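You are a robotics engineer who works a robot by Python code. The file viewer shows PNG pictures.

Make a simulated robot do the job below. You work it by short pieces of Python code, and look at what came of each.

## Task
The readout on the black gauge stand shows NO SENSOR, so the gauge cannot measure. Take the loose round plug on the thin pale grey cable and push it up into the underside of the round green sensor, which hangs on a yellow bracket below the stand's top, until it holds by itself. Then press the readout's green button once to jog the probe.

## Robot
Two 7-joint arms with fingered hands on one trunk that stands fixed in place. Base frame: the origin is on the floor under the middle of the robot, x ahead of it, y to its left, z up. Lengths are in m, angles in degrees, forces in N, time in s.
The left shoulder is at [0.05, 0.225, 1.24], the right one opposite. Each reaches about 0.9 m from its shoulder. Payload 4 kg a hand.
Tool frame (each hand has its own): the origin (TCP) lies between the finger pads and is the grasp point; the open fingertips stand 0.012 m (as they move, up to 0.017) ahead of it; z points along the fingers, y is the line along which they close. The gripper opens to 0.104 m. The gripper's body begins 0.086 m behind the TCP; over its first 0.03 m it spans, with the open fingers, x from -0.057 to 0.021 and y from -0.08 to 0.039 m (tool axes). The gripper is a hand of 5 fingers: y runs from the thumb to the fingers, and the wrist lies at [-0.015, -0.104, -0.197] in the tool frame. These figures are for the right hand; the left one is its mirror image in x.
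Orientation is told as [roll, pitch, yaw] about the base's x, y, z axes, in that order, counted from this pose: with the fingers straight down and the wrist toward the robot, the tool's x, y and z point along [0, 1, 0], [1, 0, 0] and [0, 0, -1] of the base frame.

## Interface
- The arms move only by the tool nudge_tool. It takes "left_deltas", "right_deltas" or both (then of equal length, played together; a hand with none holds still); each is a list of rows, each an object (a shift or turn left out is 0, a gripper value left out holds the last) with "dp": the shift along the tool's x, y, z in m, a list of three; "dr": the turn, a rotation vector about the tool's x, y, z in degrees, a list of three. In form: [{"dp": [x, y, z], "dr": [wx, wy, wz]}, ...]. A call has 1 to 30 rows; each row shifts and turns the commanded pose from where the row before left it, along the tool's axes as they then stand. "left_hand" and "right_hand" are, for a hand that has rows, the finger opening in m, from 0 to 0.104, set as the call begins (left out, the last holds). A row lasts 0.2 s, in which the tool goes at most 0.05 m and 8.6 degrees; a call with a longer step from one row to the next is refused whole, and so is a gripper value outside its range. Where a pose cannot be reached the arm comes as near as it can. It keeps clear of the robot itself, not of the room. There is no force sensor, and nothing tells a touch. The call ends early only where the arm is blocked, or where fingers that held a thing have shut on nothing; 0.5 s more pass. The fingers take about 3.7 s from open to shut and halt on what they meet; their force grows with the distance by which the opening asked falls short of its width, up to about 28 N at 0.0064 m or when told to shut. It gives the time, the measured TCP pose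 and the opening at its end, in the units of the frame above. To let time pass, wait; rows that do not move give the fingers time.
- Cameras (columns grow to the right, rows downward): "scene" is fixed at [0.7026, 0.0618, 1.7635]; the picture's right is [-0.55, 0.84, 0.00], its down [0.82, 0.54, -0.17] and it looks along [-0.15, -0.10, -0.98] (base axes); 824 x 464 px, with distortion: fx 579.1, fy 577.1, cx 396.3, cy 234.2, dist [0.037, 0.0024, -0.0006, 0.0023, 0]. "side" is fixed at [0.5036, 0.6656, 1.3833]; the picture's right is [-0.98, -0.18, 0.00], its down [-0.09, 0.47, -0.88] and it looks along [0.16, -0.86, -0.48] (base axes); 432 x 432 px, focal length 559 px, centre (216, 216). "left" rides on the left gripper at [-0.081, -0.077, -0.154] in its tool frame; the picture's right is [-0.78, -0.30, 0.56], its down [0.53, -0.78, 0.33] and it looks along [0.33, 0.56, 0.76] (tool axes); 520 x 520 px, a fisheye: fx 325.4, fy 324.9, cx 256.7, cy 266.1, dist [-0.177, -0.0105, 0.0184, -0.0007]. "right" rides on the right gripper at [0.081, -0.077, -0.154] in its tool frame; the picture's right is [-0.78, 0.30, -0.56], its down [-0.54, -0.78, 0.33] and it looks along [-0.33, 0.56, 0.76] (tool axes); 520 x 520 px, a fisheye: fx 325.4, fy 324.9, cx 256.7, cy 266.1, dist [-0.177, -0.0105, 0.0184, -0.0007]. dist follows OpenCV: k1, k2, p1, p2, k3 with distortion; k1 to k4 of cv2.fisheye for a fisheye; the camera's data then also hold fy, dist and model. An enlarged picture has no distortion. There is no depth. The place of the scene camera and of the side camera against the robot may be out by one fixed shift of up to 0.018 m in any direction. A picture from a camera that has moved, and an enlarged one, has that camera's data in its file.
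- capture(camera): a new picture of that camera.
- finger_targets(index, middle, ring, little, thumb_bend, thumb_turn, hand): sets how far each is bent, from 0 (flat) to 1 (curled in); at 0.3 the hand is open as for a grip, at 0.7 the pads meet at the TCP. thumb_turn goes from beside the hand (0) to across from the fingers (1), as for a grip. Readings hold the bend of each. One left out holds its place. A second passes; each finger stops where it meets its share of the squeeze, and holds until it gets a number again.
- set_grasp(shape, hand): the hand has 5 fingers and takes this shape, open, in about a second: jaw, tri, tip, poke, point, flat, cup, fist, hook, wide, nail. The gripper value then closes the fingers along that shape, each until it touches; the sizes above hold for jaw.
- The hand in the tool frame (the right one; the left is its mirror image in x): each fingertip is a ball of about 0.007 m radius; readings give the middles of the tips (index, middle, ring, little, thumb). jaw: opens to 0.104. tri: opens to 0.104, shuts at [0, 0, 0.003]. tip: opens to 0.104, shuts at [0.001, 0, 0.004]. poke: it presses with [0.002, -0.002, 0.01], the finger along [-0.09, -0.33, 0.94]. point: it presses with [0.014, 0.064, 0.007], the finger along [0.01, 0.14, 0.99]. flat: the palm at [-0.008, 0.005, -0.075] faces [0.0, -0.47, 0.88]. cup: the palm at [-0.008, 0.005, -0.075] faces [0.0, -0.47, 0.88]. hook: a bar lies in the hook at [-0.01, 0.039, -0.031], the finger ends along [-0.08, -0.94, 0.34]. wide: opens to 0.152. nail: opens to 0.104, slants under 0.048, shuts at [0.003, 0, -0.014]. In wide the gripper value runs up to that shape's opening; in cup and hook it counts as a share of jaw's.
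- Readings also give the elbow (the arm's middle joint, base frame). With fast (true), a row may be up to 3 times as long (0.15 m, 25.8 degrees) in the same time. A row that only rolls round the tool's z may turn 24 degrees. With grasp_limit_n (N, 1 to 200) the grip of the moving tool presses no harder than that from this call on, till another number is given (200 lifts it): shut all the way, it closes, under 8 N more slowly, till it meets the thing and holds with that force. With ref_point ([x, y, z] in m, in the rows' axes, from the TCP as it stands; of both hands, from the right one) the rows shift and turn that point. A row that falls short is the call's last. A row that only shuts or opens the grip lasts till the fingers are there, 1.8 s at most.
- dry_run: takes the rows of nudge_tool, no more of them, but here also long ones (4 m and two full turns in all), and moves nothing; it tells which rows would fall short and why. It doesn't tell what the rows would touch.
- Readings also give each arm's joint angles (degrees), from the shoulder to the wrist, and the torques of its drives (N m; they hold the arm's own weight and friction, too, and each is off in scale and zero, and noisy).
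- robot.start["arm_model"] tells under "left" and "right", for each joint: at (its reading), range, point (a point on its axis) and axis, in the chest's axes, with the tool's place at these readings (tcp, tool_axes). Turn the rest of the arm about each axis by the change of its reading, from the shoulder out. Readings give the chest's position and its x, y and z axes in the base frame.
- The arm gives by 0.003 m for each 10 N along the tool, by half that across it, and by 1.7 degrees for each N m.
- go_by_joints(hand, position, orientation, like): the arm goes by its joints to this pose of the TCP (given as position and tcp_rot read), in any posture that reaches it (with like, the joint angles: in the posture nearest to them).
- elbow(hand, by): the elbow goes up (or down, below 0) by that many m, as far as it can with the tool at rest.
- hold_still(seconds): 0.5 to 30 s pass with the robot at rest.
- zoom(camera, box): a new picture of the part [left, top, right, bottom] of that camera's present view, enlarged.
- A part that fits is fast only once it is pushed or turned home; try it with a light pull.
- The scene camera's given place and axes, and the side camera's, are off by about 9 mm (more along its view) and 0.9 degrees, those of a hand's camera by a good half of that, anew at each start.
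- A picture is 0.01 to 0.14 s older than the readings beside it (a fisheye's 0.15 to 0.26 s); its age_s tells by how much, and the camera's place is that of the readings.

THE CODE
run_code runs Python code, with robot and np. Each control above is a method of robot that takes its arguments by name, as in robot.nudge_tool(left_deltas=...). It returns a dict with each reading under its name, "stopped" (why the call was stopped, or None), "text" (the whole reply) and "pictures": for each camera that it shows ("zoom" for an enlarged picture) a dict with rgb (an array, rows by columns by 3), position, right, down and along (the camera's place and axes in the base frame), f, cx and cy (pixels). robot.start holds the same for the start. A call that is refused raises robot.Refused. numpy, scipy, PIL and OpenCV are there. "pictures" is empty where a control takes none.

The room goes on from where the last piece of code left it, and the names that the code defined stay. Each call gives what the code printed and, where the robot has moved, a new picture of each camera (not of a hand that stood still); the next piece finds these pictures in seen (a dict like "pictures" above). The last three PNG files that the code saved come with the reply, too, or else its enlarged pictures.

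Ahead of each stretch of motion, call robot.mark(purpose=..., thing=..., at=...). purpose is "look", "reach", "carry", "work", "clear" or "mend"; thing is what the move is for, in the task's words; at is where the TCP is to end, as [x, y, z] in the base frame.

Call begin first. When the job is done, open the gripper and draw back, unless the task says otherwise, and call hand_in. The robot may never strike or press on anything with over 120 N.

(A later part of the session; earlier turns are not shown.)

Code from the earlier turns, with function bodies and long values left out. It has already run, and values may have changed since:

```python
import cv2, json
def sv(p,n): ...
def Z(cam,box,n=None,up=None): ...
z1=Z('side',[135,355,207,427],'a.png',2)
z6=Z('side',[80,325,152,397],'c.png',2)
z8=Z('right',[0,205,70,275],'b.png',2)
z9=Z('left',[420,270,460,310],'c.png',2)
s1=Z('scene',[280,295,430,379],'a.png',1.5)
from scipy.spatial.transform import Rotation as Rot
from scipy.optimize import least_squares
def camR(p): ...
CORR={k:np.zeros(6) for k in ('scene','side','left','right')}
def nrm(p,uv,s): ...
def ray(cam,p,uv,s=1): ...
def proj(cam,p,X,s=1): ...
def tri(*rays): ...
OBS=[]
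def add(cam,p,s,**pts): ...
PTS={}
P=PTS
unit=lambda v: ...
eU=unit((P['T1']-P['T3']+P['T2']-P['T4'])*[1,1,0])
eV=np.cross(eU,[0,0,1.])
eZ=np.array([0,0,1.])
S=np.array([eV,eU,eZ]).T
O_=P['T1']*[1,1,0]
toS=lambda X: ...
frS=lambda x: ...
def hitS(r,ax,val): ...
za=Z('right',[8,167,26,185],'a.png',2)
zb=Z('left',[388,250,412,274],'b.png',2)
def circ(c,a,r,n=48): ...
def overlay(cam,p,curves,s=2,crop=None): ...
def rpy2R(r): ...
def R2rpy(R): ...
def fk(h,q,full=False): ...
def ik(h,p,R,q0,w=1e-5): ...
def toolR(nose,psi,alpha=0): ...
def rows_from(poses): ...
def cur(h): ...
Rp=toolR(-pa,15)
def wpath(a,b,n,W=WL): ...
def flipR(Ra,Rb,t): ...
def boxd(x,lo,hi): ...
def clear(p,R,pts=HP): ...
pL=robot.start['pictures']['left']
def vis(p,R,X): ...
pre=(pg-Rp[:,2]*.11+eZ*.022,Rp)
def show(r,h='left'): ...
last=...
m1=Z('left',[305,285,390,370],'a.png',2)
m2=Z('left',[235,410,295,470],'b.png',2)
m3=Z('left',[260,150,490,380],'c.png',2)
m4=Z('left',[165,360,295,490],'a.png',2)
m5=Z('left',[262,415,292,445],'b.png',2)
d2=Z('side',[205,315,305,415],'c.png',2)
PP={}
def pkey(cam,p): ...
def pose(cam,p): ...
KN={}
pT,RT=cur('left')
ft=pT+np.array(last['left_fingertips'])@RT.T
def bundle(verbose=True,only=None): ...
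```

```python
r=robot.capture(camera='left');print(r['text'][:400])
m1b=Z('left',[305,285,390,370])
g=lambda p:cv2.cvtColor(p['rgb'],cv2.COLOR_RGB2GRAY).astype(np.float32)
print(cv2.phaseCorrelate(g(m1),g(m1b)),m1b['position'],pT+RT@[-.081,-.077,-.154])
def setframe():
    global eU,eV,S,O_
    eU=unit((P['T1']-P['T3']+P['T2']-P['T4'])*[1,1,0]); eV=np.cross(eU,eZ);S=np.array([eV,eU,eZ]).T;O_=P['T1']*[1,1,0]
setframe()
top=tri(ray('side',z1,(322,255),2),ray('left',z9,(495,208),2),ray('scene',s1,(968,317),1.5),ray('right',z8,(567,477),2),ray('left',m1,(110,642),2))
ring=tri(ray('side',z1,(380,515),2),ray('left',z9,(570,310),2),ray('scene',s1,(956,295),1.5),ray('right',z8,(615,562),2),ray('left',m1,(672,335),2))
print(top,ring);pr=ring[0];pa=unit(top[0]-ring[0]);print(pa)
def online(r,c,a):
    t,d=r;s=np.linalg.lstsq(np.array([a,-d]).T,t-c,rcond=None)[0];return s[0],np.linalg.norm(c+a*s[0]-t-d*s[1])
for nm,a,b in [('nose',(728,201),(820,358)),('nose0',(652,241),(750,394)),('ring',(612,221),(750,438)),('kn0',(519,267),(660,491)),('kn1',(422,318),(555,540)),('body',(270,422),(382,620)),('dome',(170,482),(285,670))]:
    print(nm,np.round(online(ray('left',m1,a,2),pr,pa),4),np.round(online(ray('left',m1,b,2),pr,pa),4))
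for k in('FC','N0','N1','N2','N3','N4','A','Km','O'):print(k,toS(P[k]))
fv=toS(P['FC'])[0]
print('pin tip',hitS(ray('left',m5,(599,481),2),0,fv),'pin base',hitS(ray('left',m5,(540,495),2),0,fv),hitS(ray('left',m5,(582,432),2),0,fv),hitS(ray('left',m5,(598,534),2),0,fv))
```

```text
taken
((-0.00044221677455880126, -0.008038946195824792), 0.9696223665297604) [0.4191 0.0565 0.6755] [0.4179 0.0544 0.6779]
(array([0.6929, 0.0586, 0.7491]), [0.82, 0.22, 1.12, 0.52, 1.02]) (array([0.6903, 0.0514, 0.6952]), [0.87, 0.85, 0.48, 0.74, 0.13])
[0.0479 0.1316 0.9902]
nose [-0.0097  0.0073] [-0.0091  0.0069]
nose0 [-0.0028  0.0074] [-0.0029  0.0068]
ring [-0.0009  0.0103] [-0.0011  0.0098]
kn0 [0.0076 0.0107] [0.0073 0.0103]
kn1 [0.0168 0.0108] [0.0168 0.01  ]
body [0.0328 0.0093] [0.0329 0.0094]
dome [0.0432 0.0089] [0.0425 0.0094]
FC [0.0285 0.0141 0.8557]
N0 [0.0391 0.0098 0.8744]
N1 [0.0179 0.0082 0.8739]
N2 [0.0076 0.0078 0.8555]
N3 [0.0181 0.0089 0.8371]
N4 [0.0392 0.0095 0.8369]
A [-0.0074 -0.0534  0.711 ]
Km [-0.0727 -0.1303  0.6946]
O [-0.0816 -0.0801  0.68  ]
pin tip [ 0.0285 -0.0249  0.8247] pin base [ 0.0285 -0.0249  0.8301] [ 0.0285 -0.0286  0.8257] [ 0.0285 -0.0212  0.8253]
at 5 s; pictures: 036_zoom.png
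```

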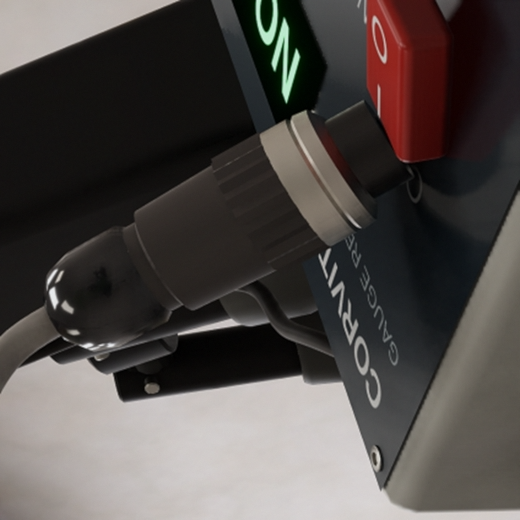

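```python
print(r.keys())
ps,Rs0=np.array(robot.start['left_position']),rpy2R(robot.start['left_tcp_rot'])
for (p,R,pic) in [(ps,Rs0,pL),(ps,Rs0,z9),(pT,RT,m1),(pT,RT,seen['left'])]:
    print((pic['position']-p)@R,np.degrees(Rot.from_matrix(R.T@camR(pic)).as_rotvec()))
Mt=(pL['position']-ps)@Rs0;MR=Rs0.T@camR(pL)
def tcp_from(pic):
    R=camR(pic)@MR.T;return pic['position']-R@Mt,R
a,B=tcp_from(m1);print(a,R2rpy(B),pT,last['left_tcp_rot'],pre[0],R2rpy(Rp))
d=robot.dry_run(left_deltas=[{'dp':[0,0,0]}]);print(d.keys(),d['text']);print(ft)
```

```text
dict_keys(['stopped', 'text', 'taken', 'pictures'])
[-0.082  -0.0781 -0.1537] [ -38.6239  -38.3406 -143.6098]
[-0.082  -0.0781 -0.1537] [ -38.6239  -38.3406 -143.6098]
[-0.083  -0.079  -0.1521] [ -38.7441  -38.4857 -143.5074]
[-0.083  -0.079  -0.1521] [ -38.7441  -38.4857 -143.5074]
[0.5917 0.0285 0.7521] [ 85.1934  -5.9666 -75.4319] [0.5906 0.0278 0.7531] [85.1, -6.0, -75.3] [0.5925 0.0284 0.7527] [ 85.0406  -6.046  -75.    ]
dict_keys(['stopped', 'text', 'every row is in reach', 'left fingertips at the last pose, as now bent (base frame)', 'pictures']) every row is in reach
left fingertips at the last pose, as now bent (base frame): [[0.61, -0.028, 0.751], [0.612, -0.026, 0.768], [0.539, 0.024, 0.781], [0.534, 0.025, 0.793], [0.579, 0.086, 0.746]]
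[[ 0.608  -0.0278  0.751 ]
 [ 0.6092 -0.0275  0.7686]
 [ 0.5377  0.0242  0.7813]
 [ 0.5308  0.0245  0.7926]
 [ 0.5775  0.0862  0.746 ]]
at 5 s; pictures: scene, side
```

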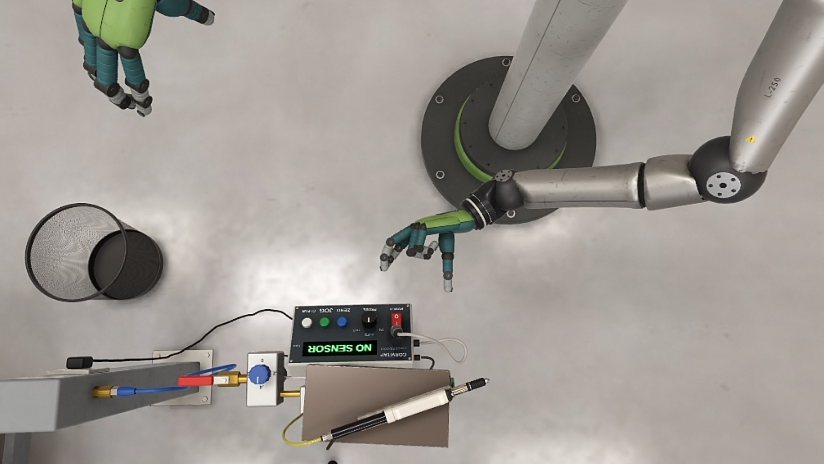

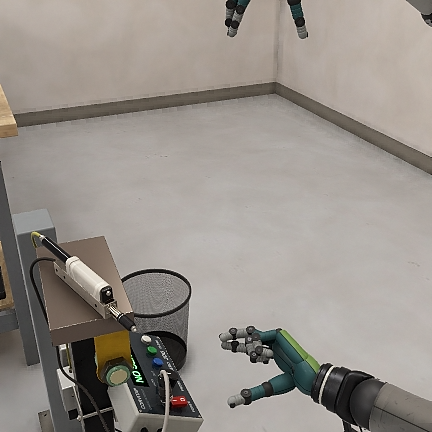

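```python
CMD={'left':(pre[0].copy(),Rp.copy()),'right':cur('right')}
def ease(n): 
    t=np.linspace(0,1,n+1)[1:];return .5-.5*np.cos(np.pi*t)
def line(a,b,n):
    (p,R),(p2,R2)=a,b;rv=Rot.from_matrix(R.T@R2).as_rotvec()
    return [(p+(p2-p)*t,R@Rot.from_rotvec(rv*t).as_matrix()) for t in ease(n)]
def play(poses,h='left',**kw):
    global last
    last=robot.nudge_tool(**{h+'_deltas':rows_from([CMD[h]]+poses)},**kw)
    CMD[h]=poses[-1];show(last,h)
    p,R=cur(h);print('err mm',(p-CMD[h][0])*1000,'deg',np.degrees(Rot.from_matrix(R@CMD[h][1].T).as_rotvec()))
    ex=[l for l in last['text'].split('\n') if not l.startswith(('left_','right_','chest','time'))]
    if ex: print(ex)
pg=pr+pa*.021;Rp=toolR(-pa,15)
robot.mark(purpose='reach',thing='loose round plug',at=[float(x) for x in pg])
play(line(CMD['left'],(pg-Rp[:,2]*.035+eZ*.004,Rp),9),left_hand=0.044)
n1=Z('left',[205,225,355,375],'a.png',2)
n2=Z('scene',[340,270,460,338],'b.png',1.5)
n3=Z('side',[145,352,225,432],'c.png',2)
```

```text
t 6.9 stopped None
position [0.6571, 0.044, 0.7227]
tcp_rot [85.3, -6.5, -74.9]
opening 0.0434
bend [0.53, 0.53, 0.95, 0.96, 0.53, 1.0]
fingertips [[-0.0098, 0.0288, 0.0038], [0.0086, 0.0288, 0.0027], [0.0245, -0.0069, -0.0544], [0.0364, -0.0072, -0.0623], [0.0001, -0.0303, 0.0032]]
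joint angles [39.4, 10.0, -93.4, 44.3, 93.8, 48.3, -108.7]
joint torques [15.26, -1.33, 4.49, 3.71, -0.27, 0.91, -0.15]
err mm [-0.4542 -1.4572 -0.1237] deg [0.0794 0.1181 0.0893]
["left joints allow a turn about the tool's z of: [50.0, -20.0]"]
at 7 s; pictures: scene, left, side, a.png, b.png, c.png
```

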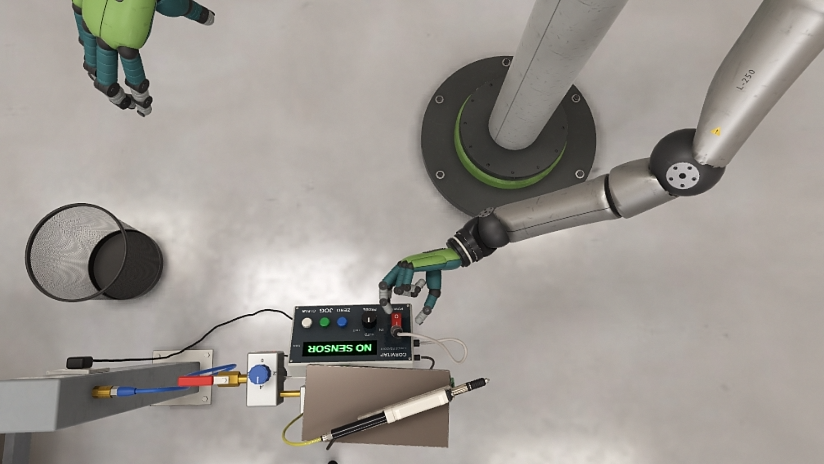

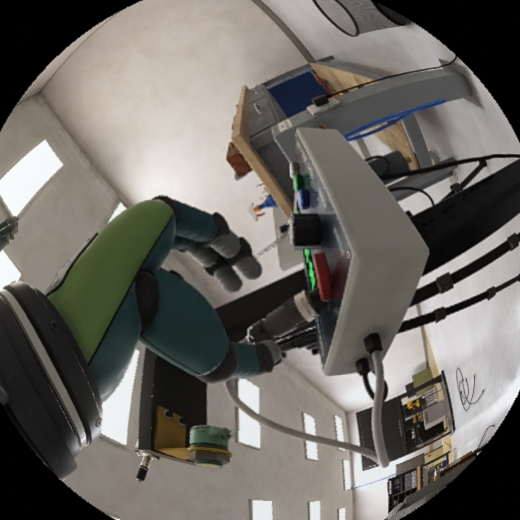

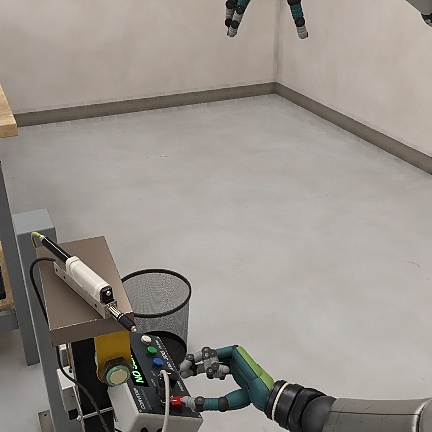

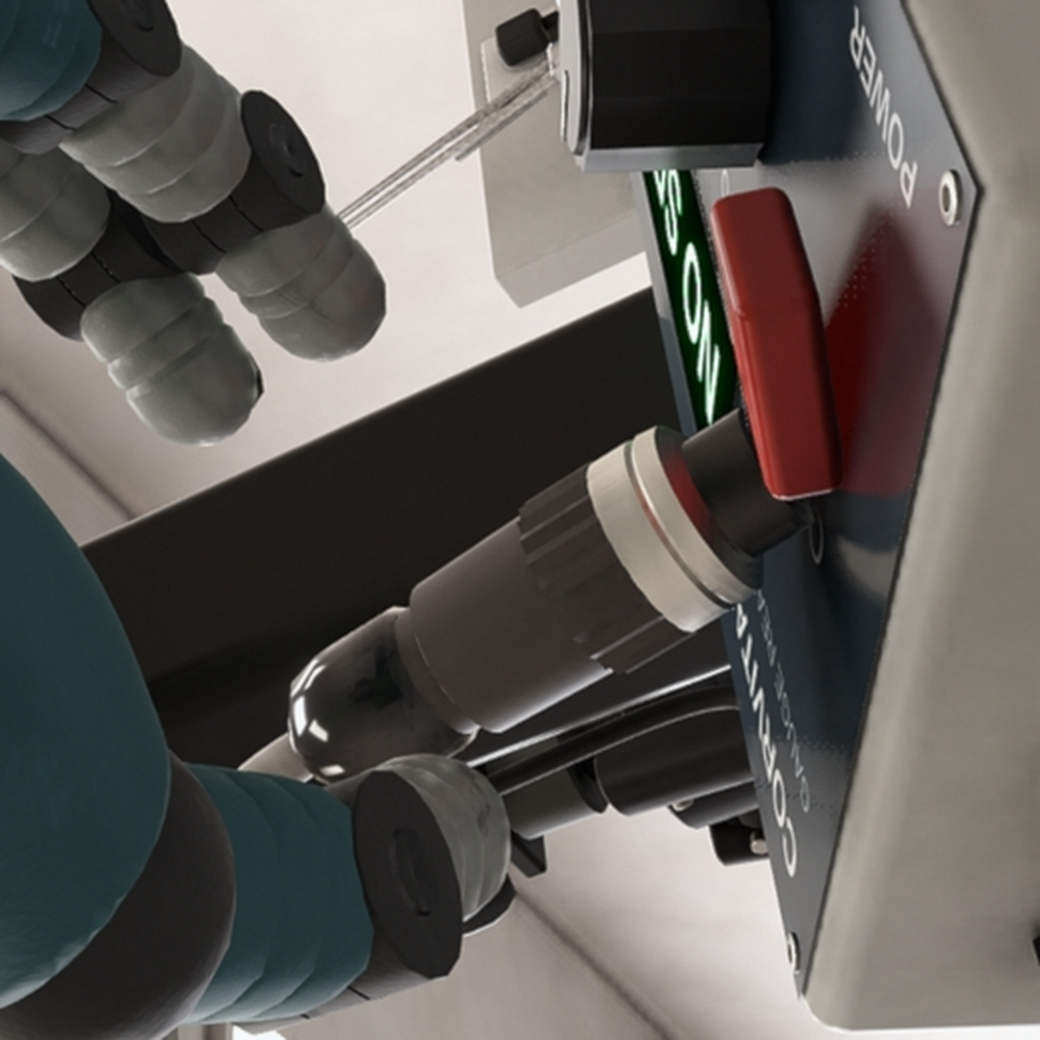

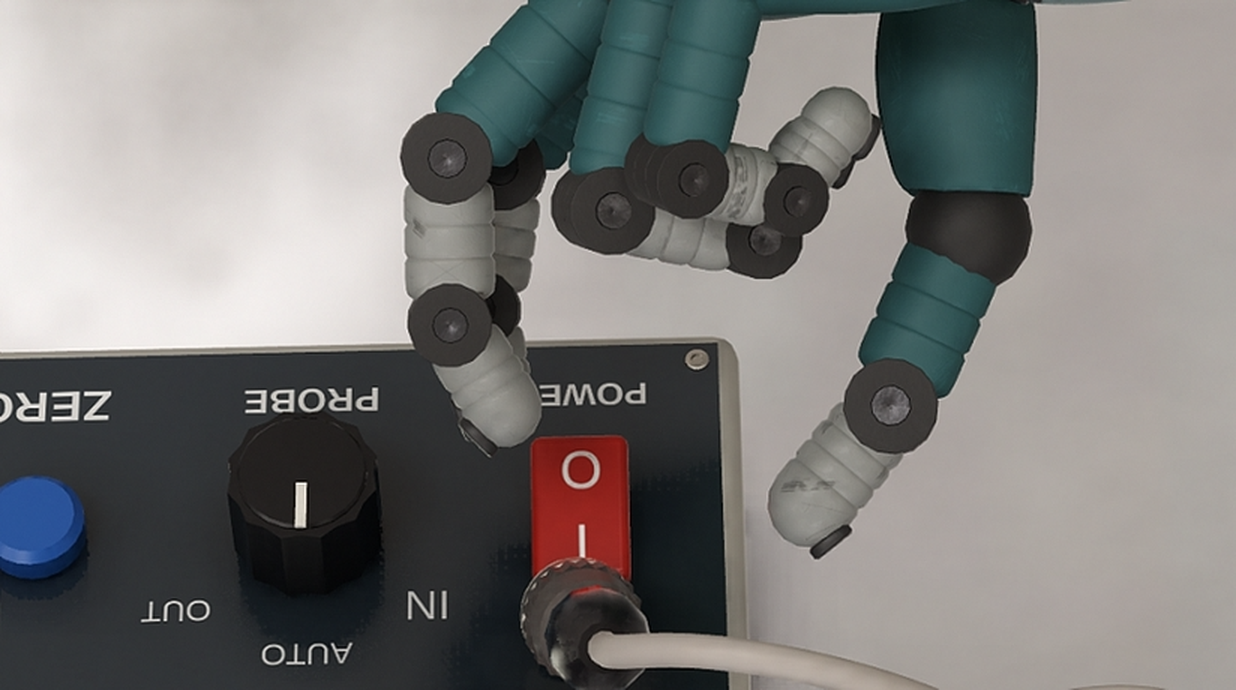

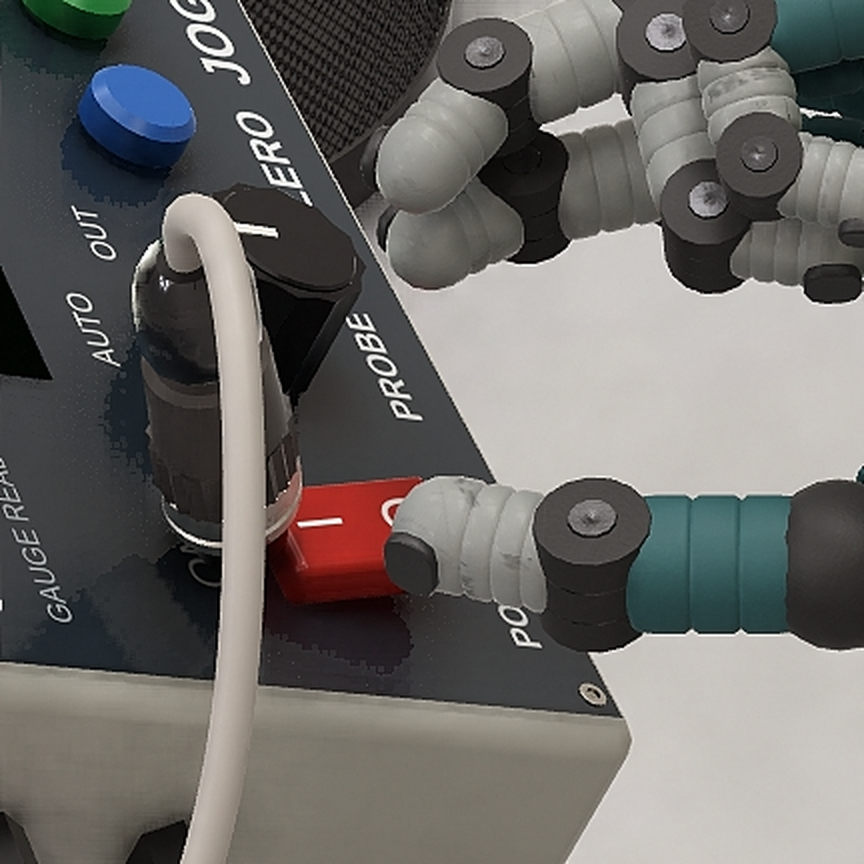

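```python
import inspect
pT,RT=cur('left');a,B=tcp_from(n1);print(pT,a,CMD['left'][0])
pA=(pT+a+CMD['left'][0])/3
ft=pA+np.array(last['left_fingertips'])@RT.T
KN.update(f2i=ft[0],f2m=ft[1],f2t=ft[4])
for k in('f1i','f1m','f1t'): KN[k]=KN[k]+[.001,.0004,-.0005]
add('left',n1,2,f2i=(322,298),f2m=(195,381),f2t=(433,832),A=(795,952),B=(950,197))
add('scene',n2,1.5,f2m=(501,408),f2t=(811,506))
add('side',n3,2,f2m=(430,160),f2i=(440,237),f2t=(448,535))
n4=Z('left',[182,415,238,471],'a.png',2)
n5=Z('left',[125,385,235,495],'b.png',2)
```

```text
[0.6571 0.044  0.7227] [0.6553 0.044  0.7238] [0.6576 0.0455 0.7228]
at 7 s; pictures: a.png, b.png
```

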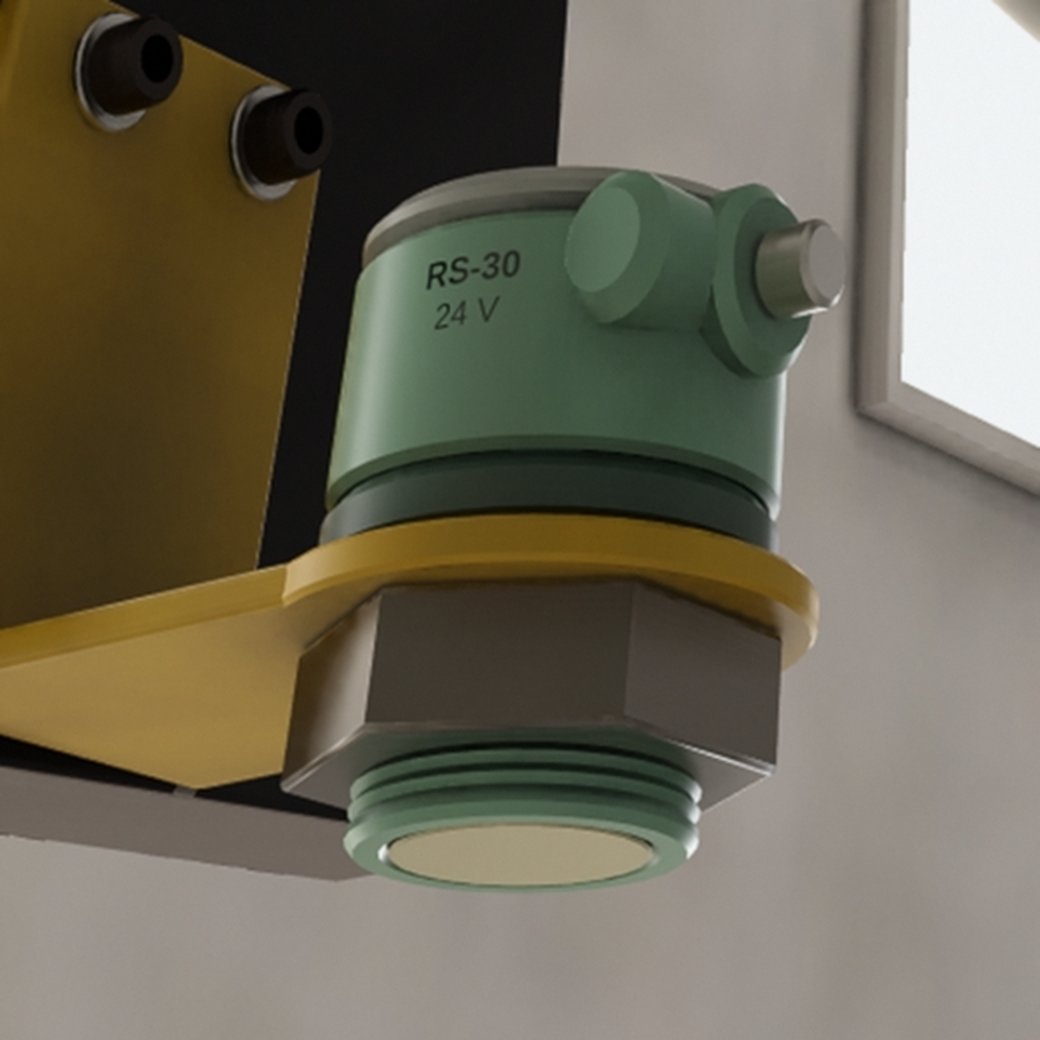

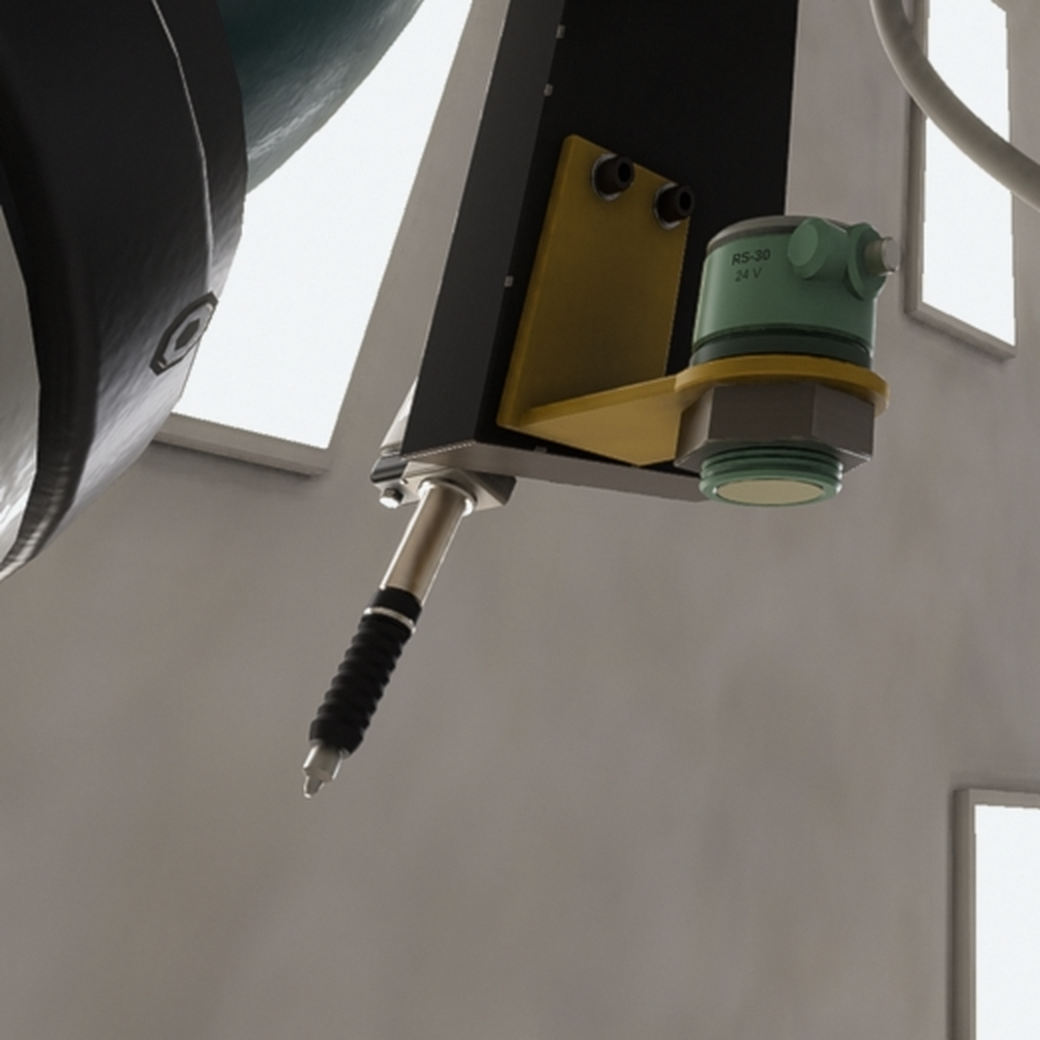

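```python
add('left',n4,2,FC=(520,855),N1=(281,790),N2=(365,724),N3=(625,716),N4=(777,768),PIN=(825,264),B1=(156,59),B2=(310,127))
add('left',n5,2,T1=(402,456),T1b=(474,441),PT=(309,797))
add('left',m5,2,PIN=(599,481));add('left',m2,2,B2=(128,163))
OBS[:]=[(o[:4]+(o[4]*4,) if (o[3] in('N0','N1','N2','N3','N4') and o[0]=='side') or o[3]=='PT' else o) for o in OBS]
OBS[:]=[(o[:4]+(o[4]*2,) if o[3][0]=='f' else o) for o in OBS]
def bundle(verbose=True,only=None,sp=.0009,sr=.2):
    names=sorted({o[3] for o in OBS if sum(1 for q in OBS if q[3]==o[3])>1}|set(KN))
    cams=list(CORR)
    for n in names:
        if n not in PTS:
            if n in KN: PTS[n]=KN[n];continue
            rs=[]
            for cam,p,x,k,sg in OBS:
                if k==n:
                    R,t=pose(cam,p);d=R@np.r_[x,1];rs.append((t,d/np.linalg.norm(d)))
            PTS[n]=tri(*rs)[0]
    obs=[o for o in OBS if o[3] in names]
    keys=sorted({pkey(o[0],o[1]) for o in obs}-{None})
    Rs=np.array([camR(o[1]) for o in obs]);ts=np.array([o[1]['position'] for o in obs]);xs=np.array([o[2] for o in obs]);sg=np.array([o[4] for o in obs])
    ci=[cams.index(o[0]) for o in obs];ki=[keys.index(pkey(o[0],o[1])) if pkey(o[0],o[1]) else -1 for o in obs];ni=[names.index(o[3]) for o in obs]
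    n0=27+6*len(keys);RF={c:camR(robot.start['pictures'][c]) for c in cams}
    def f(v):
        C=v[:24].reshape(4,6);sh=v[24:27];K=np.vstack([v[27:n0].reshape(-1,6),np.zeros(6)]);X=v[n0:].reshape(-1,3)
        c=C[ci]+K[ki];R=Rs@Rot.from_rotvec(c[:,3:]).as_matrix();t=ts+np.einsum('nij,nj->ni',Rs,c[:,:3])
        q=np.einsum('ni,nij->nj',X[ni]-t,R);r=[((q[:,:2]/q[:,2:]-xs)/sg[:,None]).ravel()]
        for i,cn in enumerate(cams):
            if cn in('scene','side'): r+=[(C[i,:3]-RF[cn].T@sh)/np.array([.005,.005,.008]),C[i,3:]/np.radians(.55)]
            else: r+=[C[i,:3]/np.array([.003,.003,.005]),C[i,3:]/np.radians(.35)]
        r+=[sh/.009,(K[:-1,:3]/sp).ravel(),(K[:-1,3:]/np.radians(sr)).ravel()]
        zs=np.array([X[names.index(n)][2] for n in('T1','T2','T3','T4')]); r+=[(zs-zs.mean())/.0002]
        r+=[(X[names.index(n)]-KN[n])/.001 for n in KN]
        return np.concatenate(r)
    v0=np.r_[np.concatenate([CORR[c] for c in cams]),np.zeros(3),np.concatenate([PP.get(k,np.zeros(6)) for k in keys]),np.concatenate([PTS[n] for n in names])]
    s=least_squares(f,v0,loss='soft_l1',f_scale=2,x_scale=0.01)
    for i,c in enumerate(cams): CORR[c]=s.x[6*i:6*i+6]
    for i,k in enumerate(keys): PP[k]=s.x[27+6*i:33+6*i]
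    for i,n in enumerate(names): PTS[n]=s.x[n0+3*i:n0+3+3*i]
    if verbose:
        cov=np.linalg.inv(s.jac.T@s.jac); sd=np.sqrt(np.diag(cov))
        for c in cams: print(c,CORR[c][:3]*1000,np.degrees(CORR[c][3:]))
        for k in keys: print(k[0],PP[k][:3]*1000,np.degrees(PP[k][3:]))
        for i,n in enumerate(names):
            if only is None or n in only: print(n,PTS[n],(sd[n0+3*i:n0+3+3*i]*1000).round(1),(PTS[n]-KN[n])*1000 if n in KN else '')
        r=s.fun[:2*len(obs)].reshape(-1,2)
        print('rms',np.sqrt((r**2).mean()),[(o[0],o[3],e.round(1)) for o,e in zip(obs,r) if np.abs(e).max()>2])
bundle(only=list(KN)+['A','B','G','FC','PIN','T1','F1']);setframe()
top=tri(ray('side',z1,(322,255),2),ray('left',z9,(495,208),2),ray('scene',s1,(968,317),1.5),ray('right',z8,(567,477),2),ray('left',m1,(110,642),2))
ring=tri(ray('side',z1,(380,515),2),ray('left',z9,(570,310),2),ray('scene',s1,(956,295),1.5),ray('right',z8,(615,562),2),ray('left',m1,(672,335),2))
print(top,ring);pr=ring[0];pa=unit(top[0]-ring[0]);print(pa)
print('PIN',toS(P['PIN']),'FC',toS(P['FC']))
F=np.array([P['f2i'],P['f2m'],P['f2t']]);tl=np.array(last['left_fingertips'])[[0,1,4]]
tv=(F-tl@RT.T).mean(0);print('tcp vis',tv,'tips in tool',(F-tv)@RT)
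print('plug in tool',(pr+pa*.022-tv)@RT,pa@RT)
```

```text
scene [ 8.9851 -4.0502 -2.9078] [ 0.1636 -0.7254 -0.222 ]
side [ 7.3459  8.3009 -6.2589] [ 0.2066  0.0255 -0.0143]
left [  2.9917   5.808  -10.045 ] [ 0.1996 -0.0954 -0.3568]
right [ 2.6735 -0.0692 -7.2677] [-0.0061  0.165  -0.184 ]
left [-0.8375 -0.5546  2.18  ] [ 0.081   0.017  -0.7453]
left [ 0.5988  0.7287 -1.9659] [-0.0093 -0.1025  0.1873]
left [ 0.4451  0.232  -0.2939] [-0.0074  0.0519  0.0806]
right [ 0.2214 -0.0062 -0.1916] [-0.002   0.0529 -0.0587]
A [0.7186 0.0964 0.7093] [0.5 0.6 0.6] 
B [0.6387 0.0414 0.653 ] [0.5 0.6 0.7] 
F1 [0.6776 0.0504 0.0185] [1.8 1.5 7.9] 
FC [0.7144 0.1728 0.8542] [0.6 0.7 0.8] 
G [ 0.7509 -0.0715  0.6764] [0.7 0.8 0.8] 
PIN [0.7362 0.1398 0.8239] [1.2 0.7 1. ] 
T1 [0.697  0.1459 0.9408] [0.6 0.7 0.9] 
f1i [ 0.6089 -0.0269  0.7499] [0.6 0.9 0.9] [-0.0544  0.534  -0.611 ]
f1m [ 0.6108 -0.0259  0.7668] [0.7 1.  1. ] [ 0.5596  1.1811 -1.2495]
f1t [0.5788 0.0862 0.7459] [0.6 0.8 0.9] [ 0.3281 -0.3741  0.3915]
f2i [0.6666 0.0167 0.7176] [0.6 0.6 0.6] [-0.6434  0.1919  1.2005]
f2m [0.6676 0.0188 0.7351] [0.6 0.6 0.6] [0.4502 0.1024 0.4849]
f2t [0.652  0.0731 0.7187] [0.6 0.6 0.6] [ 0.087  -1.2472 -0.7677]
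rms 0.6971195538334742 [('left', 'N3', array([ 0.5, -3.8])), ('scene', 'f2m', array([ 0.7, -2.2])), ('left', 'N2', array([0.5, 4.1])), ('left', 'N3', array([-0.4,  2.7]))]
(array([0.694 , 0.0566, 0.7475]), [0.84, 0.23, 1.12, 0.62, 1.11]) (array([0.6914, 0.0494, 0.6936]), [0.8, 0.79, 0.53, 0.75, 0.12])
[0.0473 0.1308 0.9903]
PIN [ 0.0304 -0.0254  0.8239] FC [0.0287 0.0141 0.8542]
tcp vis [0.6566 0.0442 0.7234] tips in tool [[-0.0089  0.0283  0.0033]
 [ 0.0089  0.0285  0.0033]
 [-0.0011 -0.0295  0.0032]]
plug in tool [-0.0051  0.0006  0.0373] [ 1.     -0.0011 -0.0022]
at 7 s; pictures: none, as the robot has not moved
```

```python
p,R=CMD['left'];tgt=(p+R@np.array([-.0045,.0007,.0362]),R)
robot.mark(purpose='reach',thing='loose round plug',at=[float(x) for x in tgt[0]])
play(line(CMD['left'],tgt,5))
o1=Z('left',[190,225,340,375],'a.png',2)
o2=Z('scene',[340,280,460,348],'b.png',1.5)
o3=Z('side',[135,352,215,432],'c.png',2)
```

```text
t 8.5 stopped None
position [0.6924, 0.052, 0.716]
tcp_rot [85.2, -6.5, -74.9]
opening 0.0433
bend [0.53, 0.53, 0.95, 0.96, 0.53, 1.0]
fingertips [[-0.0098, 0.0288, 0.0038], [0.0086, 0.0288, 0.0027], [0.0245, -0.0069, -0.0544], [0.0364, -0.0072, -0.0623], [0.0001, -0.0303, 0.0032]]
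joint angles [41.6, 2.7, -96.2, 26.9, 88.2, 47.2, -94.8]
joint torques [15.16, -2.63, 3.19, 2.39, -0.26, 1.17, -0.04]
err mm [-0.0589 -1.2094  0.439 ] deg [0.0536 0.2141 0.0778]
["left joints allow a turn about the tool's z of: [20.0, 0.0]"]
at 8 s; pictures: scene, left, side, a.png, b.png, c.png
```

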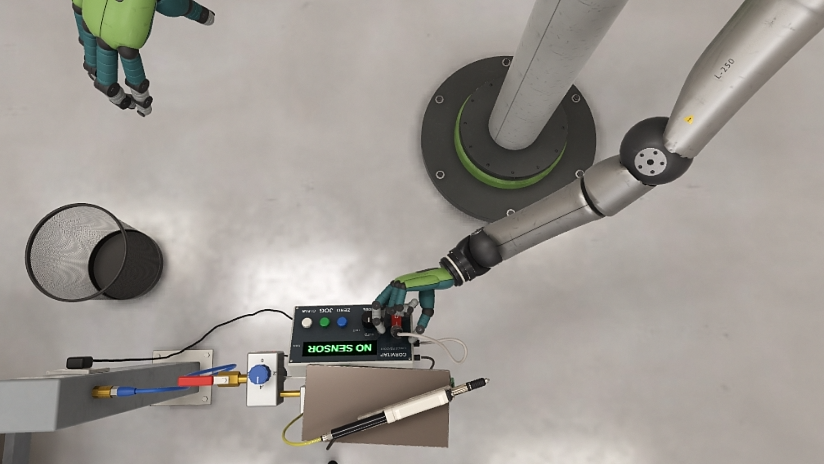

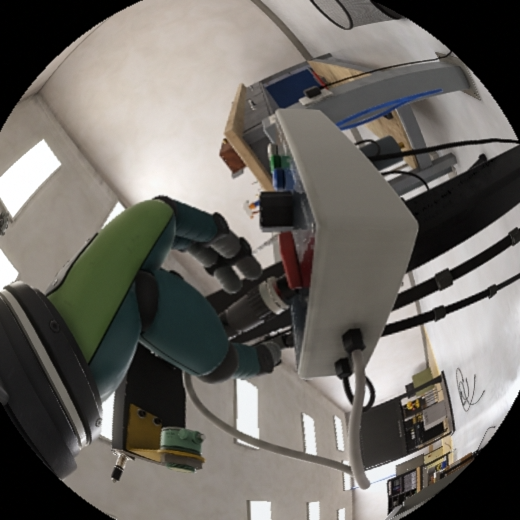

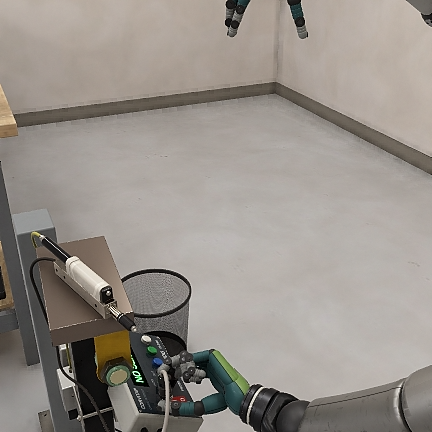

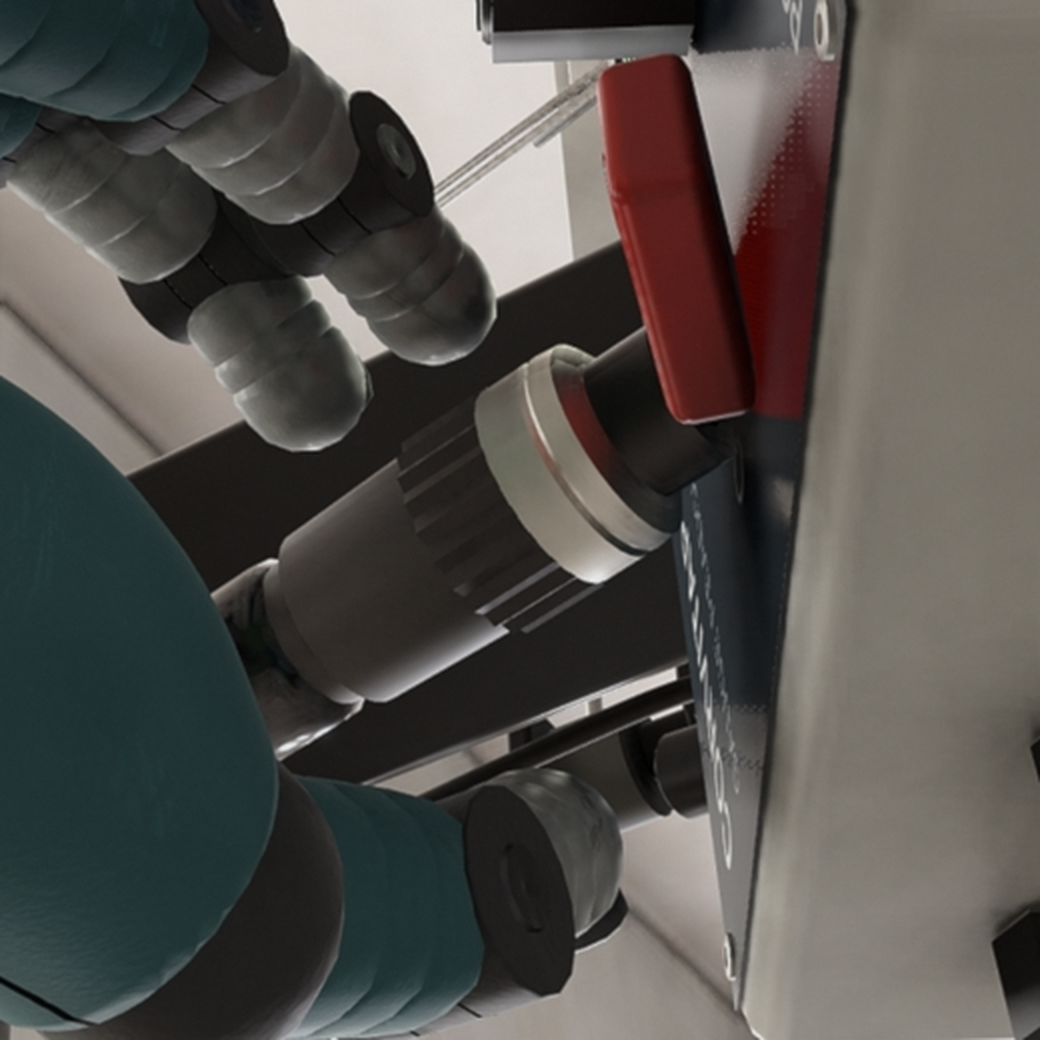

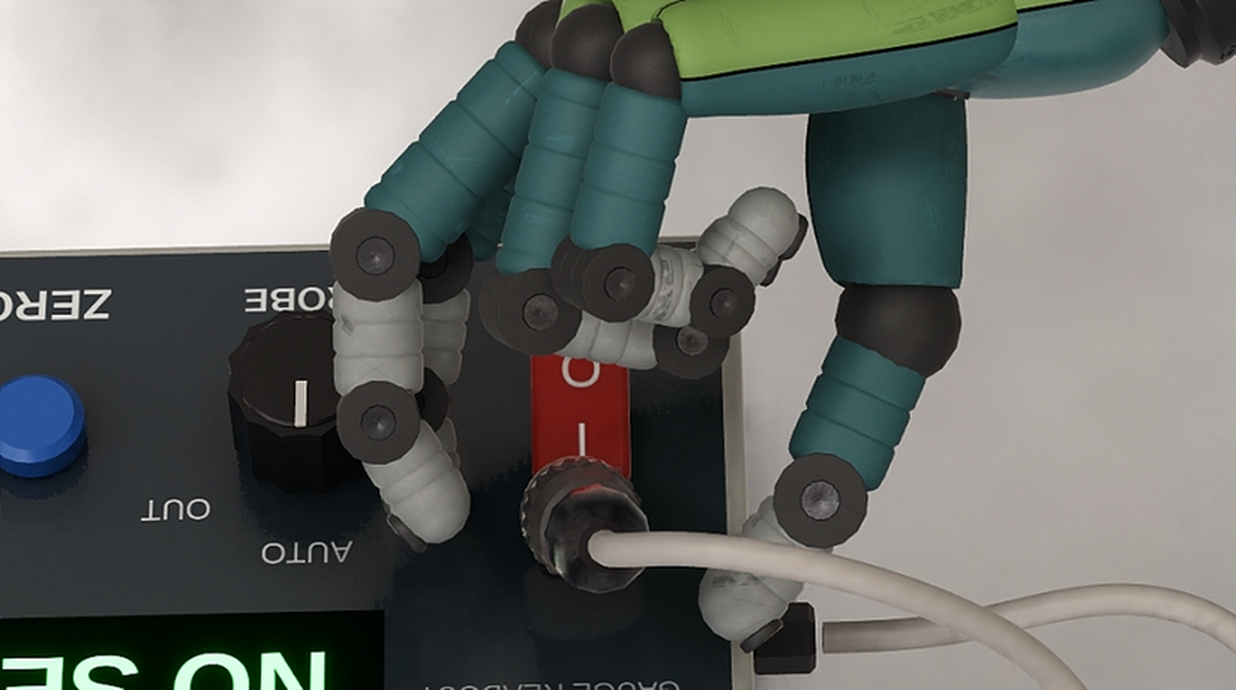

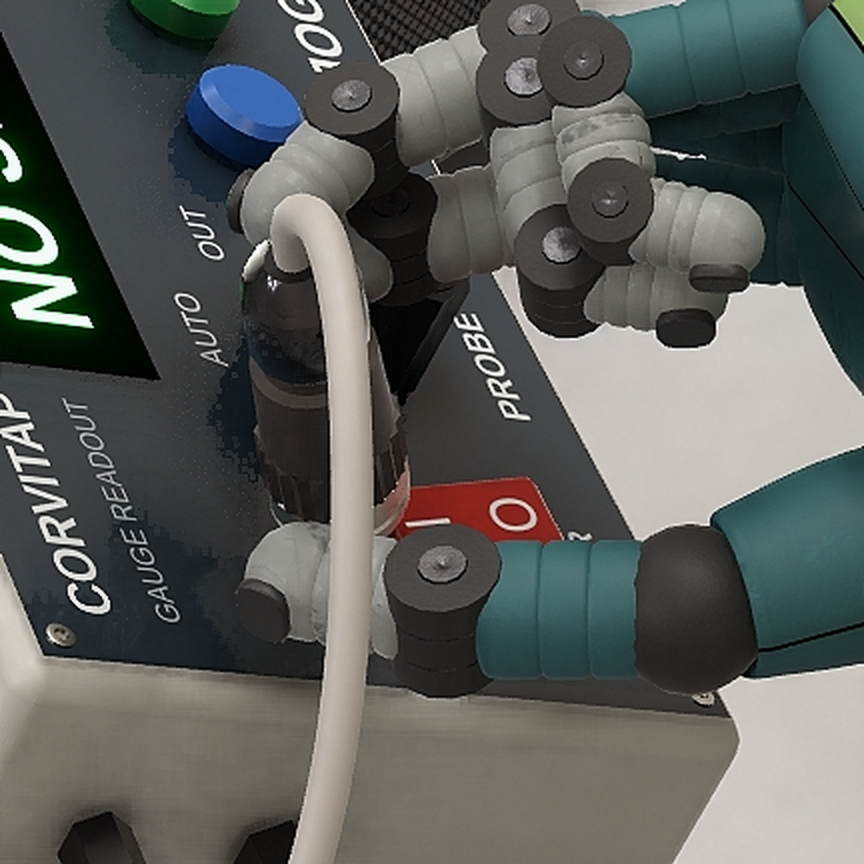

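```python
o4=Z('left',[152,417,210,475],'d.png',2)
last=robot.nudge_tool(left_deltas=[{}],left_hand=0.0);show(last)
q1=Z('left',[190,225,340,375],'a.png',2)
q2=Z('scene',[340,280,460,348],'b.png',1.5)
q3=Z('side',[135,352,215,432],'c.png',2)
```

```text
t 10.4 stopped None
position [0.6923, 0.0521, 0.716]
tcp_rot [85.2, -6.5, -74.8]
opening 0.0114
bend [0.66, 0.67, 0.98, 1.0, 0.64, 1.0]
fingertips [[-0.0058, 0.0121, 0.0036], [0.0073, 0.0114, 0.0026], [0.0244, -0.0074, -0.0596], [0.036, -0.0074, -0.0664], [-0.0008, -0.0142, 0.0032]]
joint angles [41.6, 2.7, -96.1, 26.9, 88.2, 47.3, -94.9]
joint torques [15.91, -1.6, 3.26, 2.55, -0.13, 0.87, -0.15]
at 10 s; pictures: scene, left, side, a.png, b.png, c.png
```

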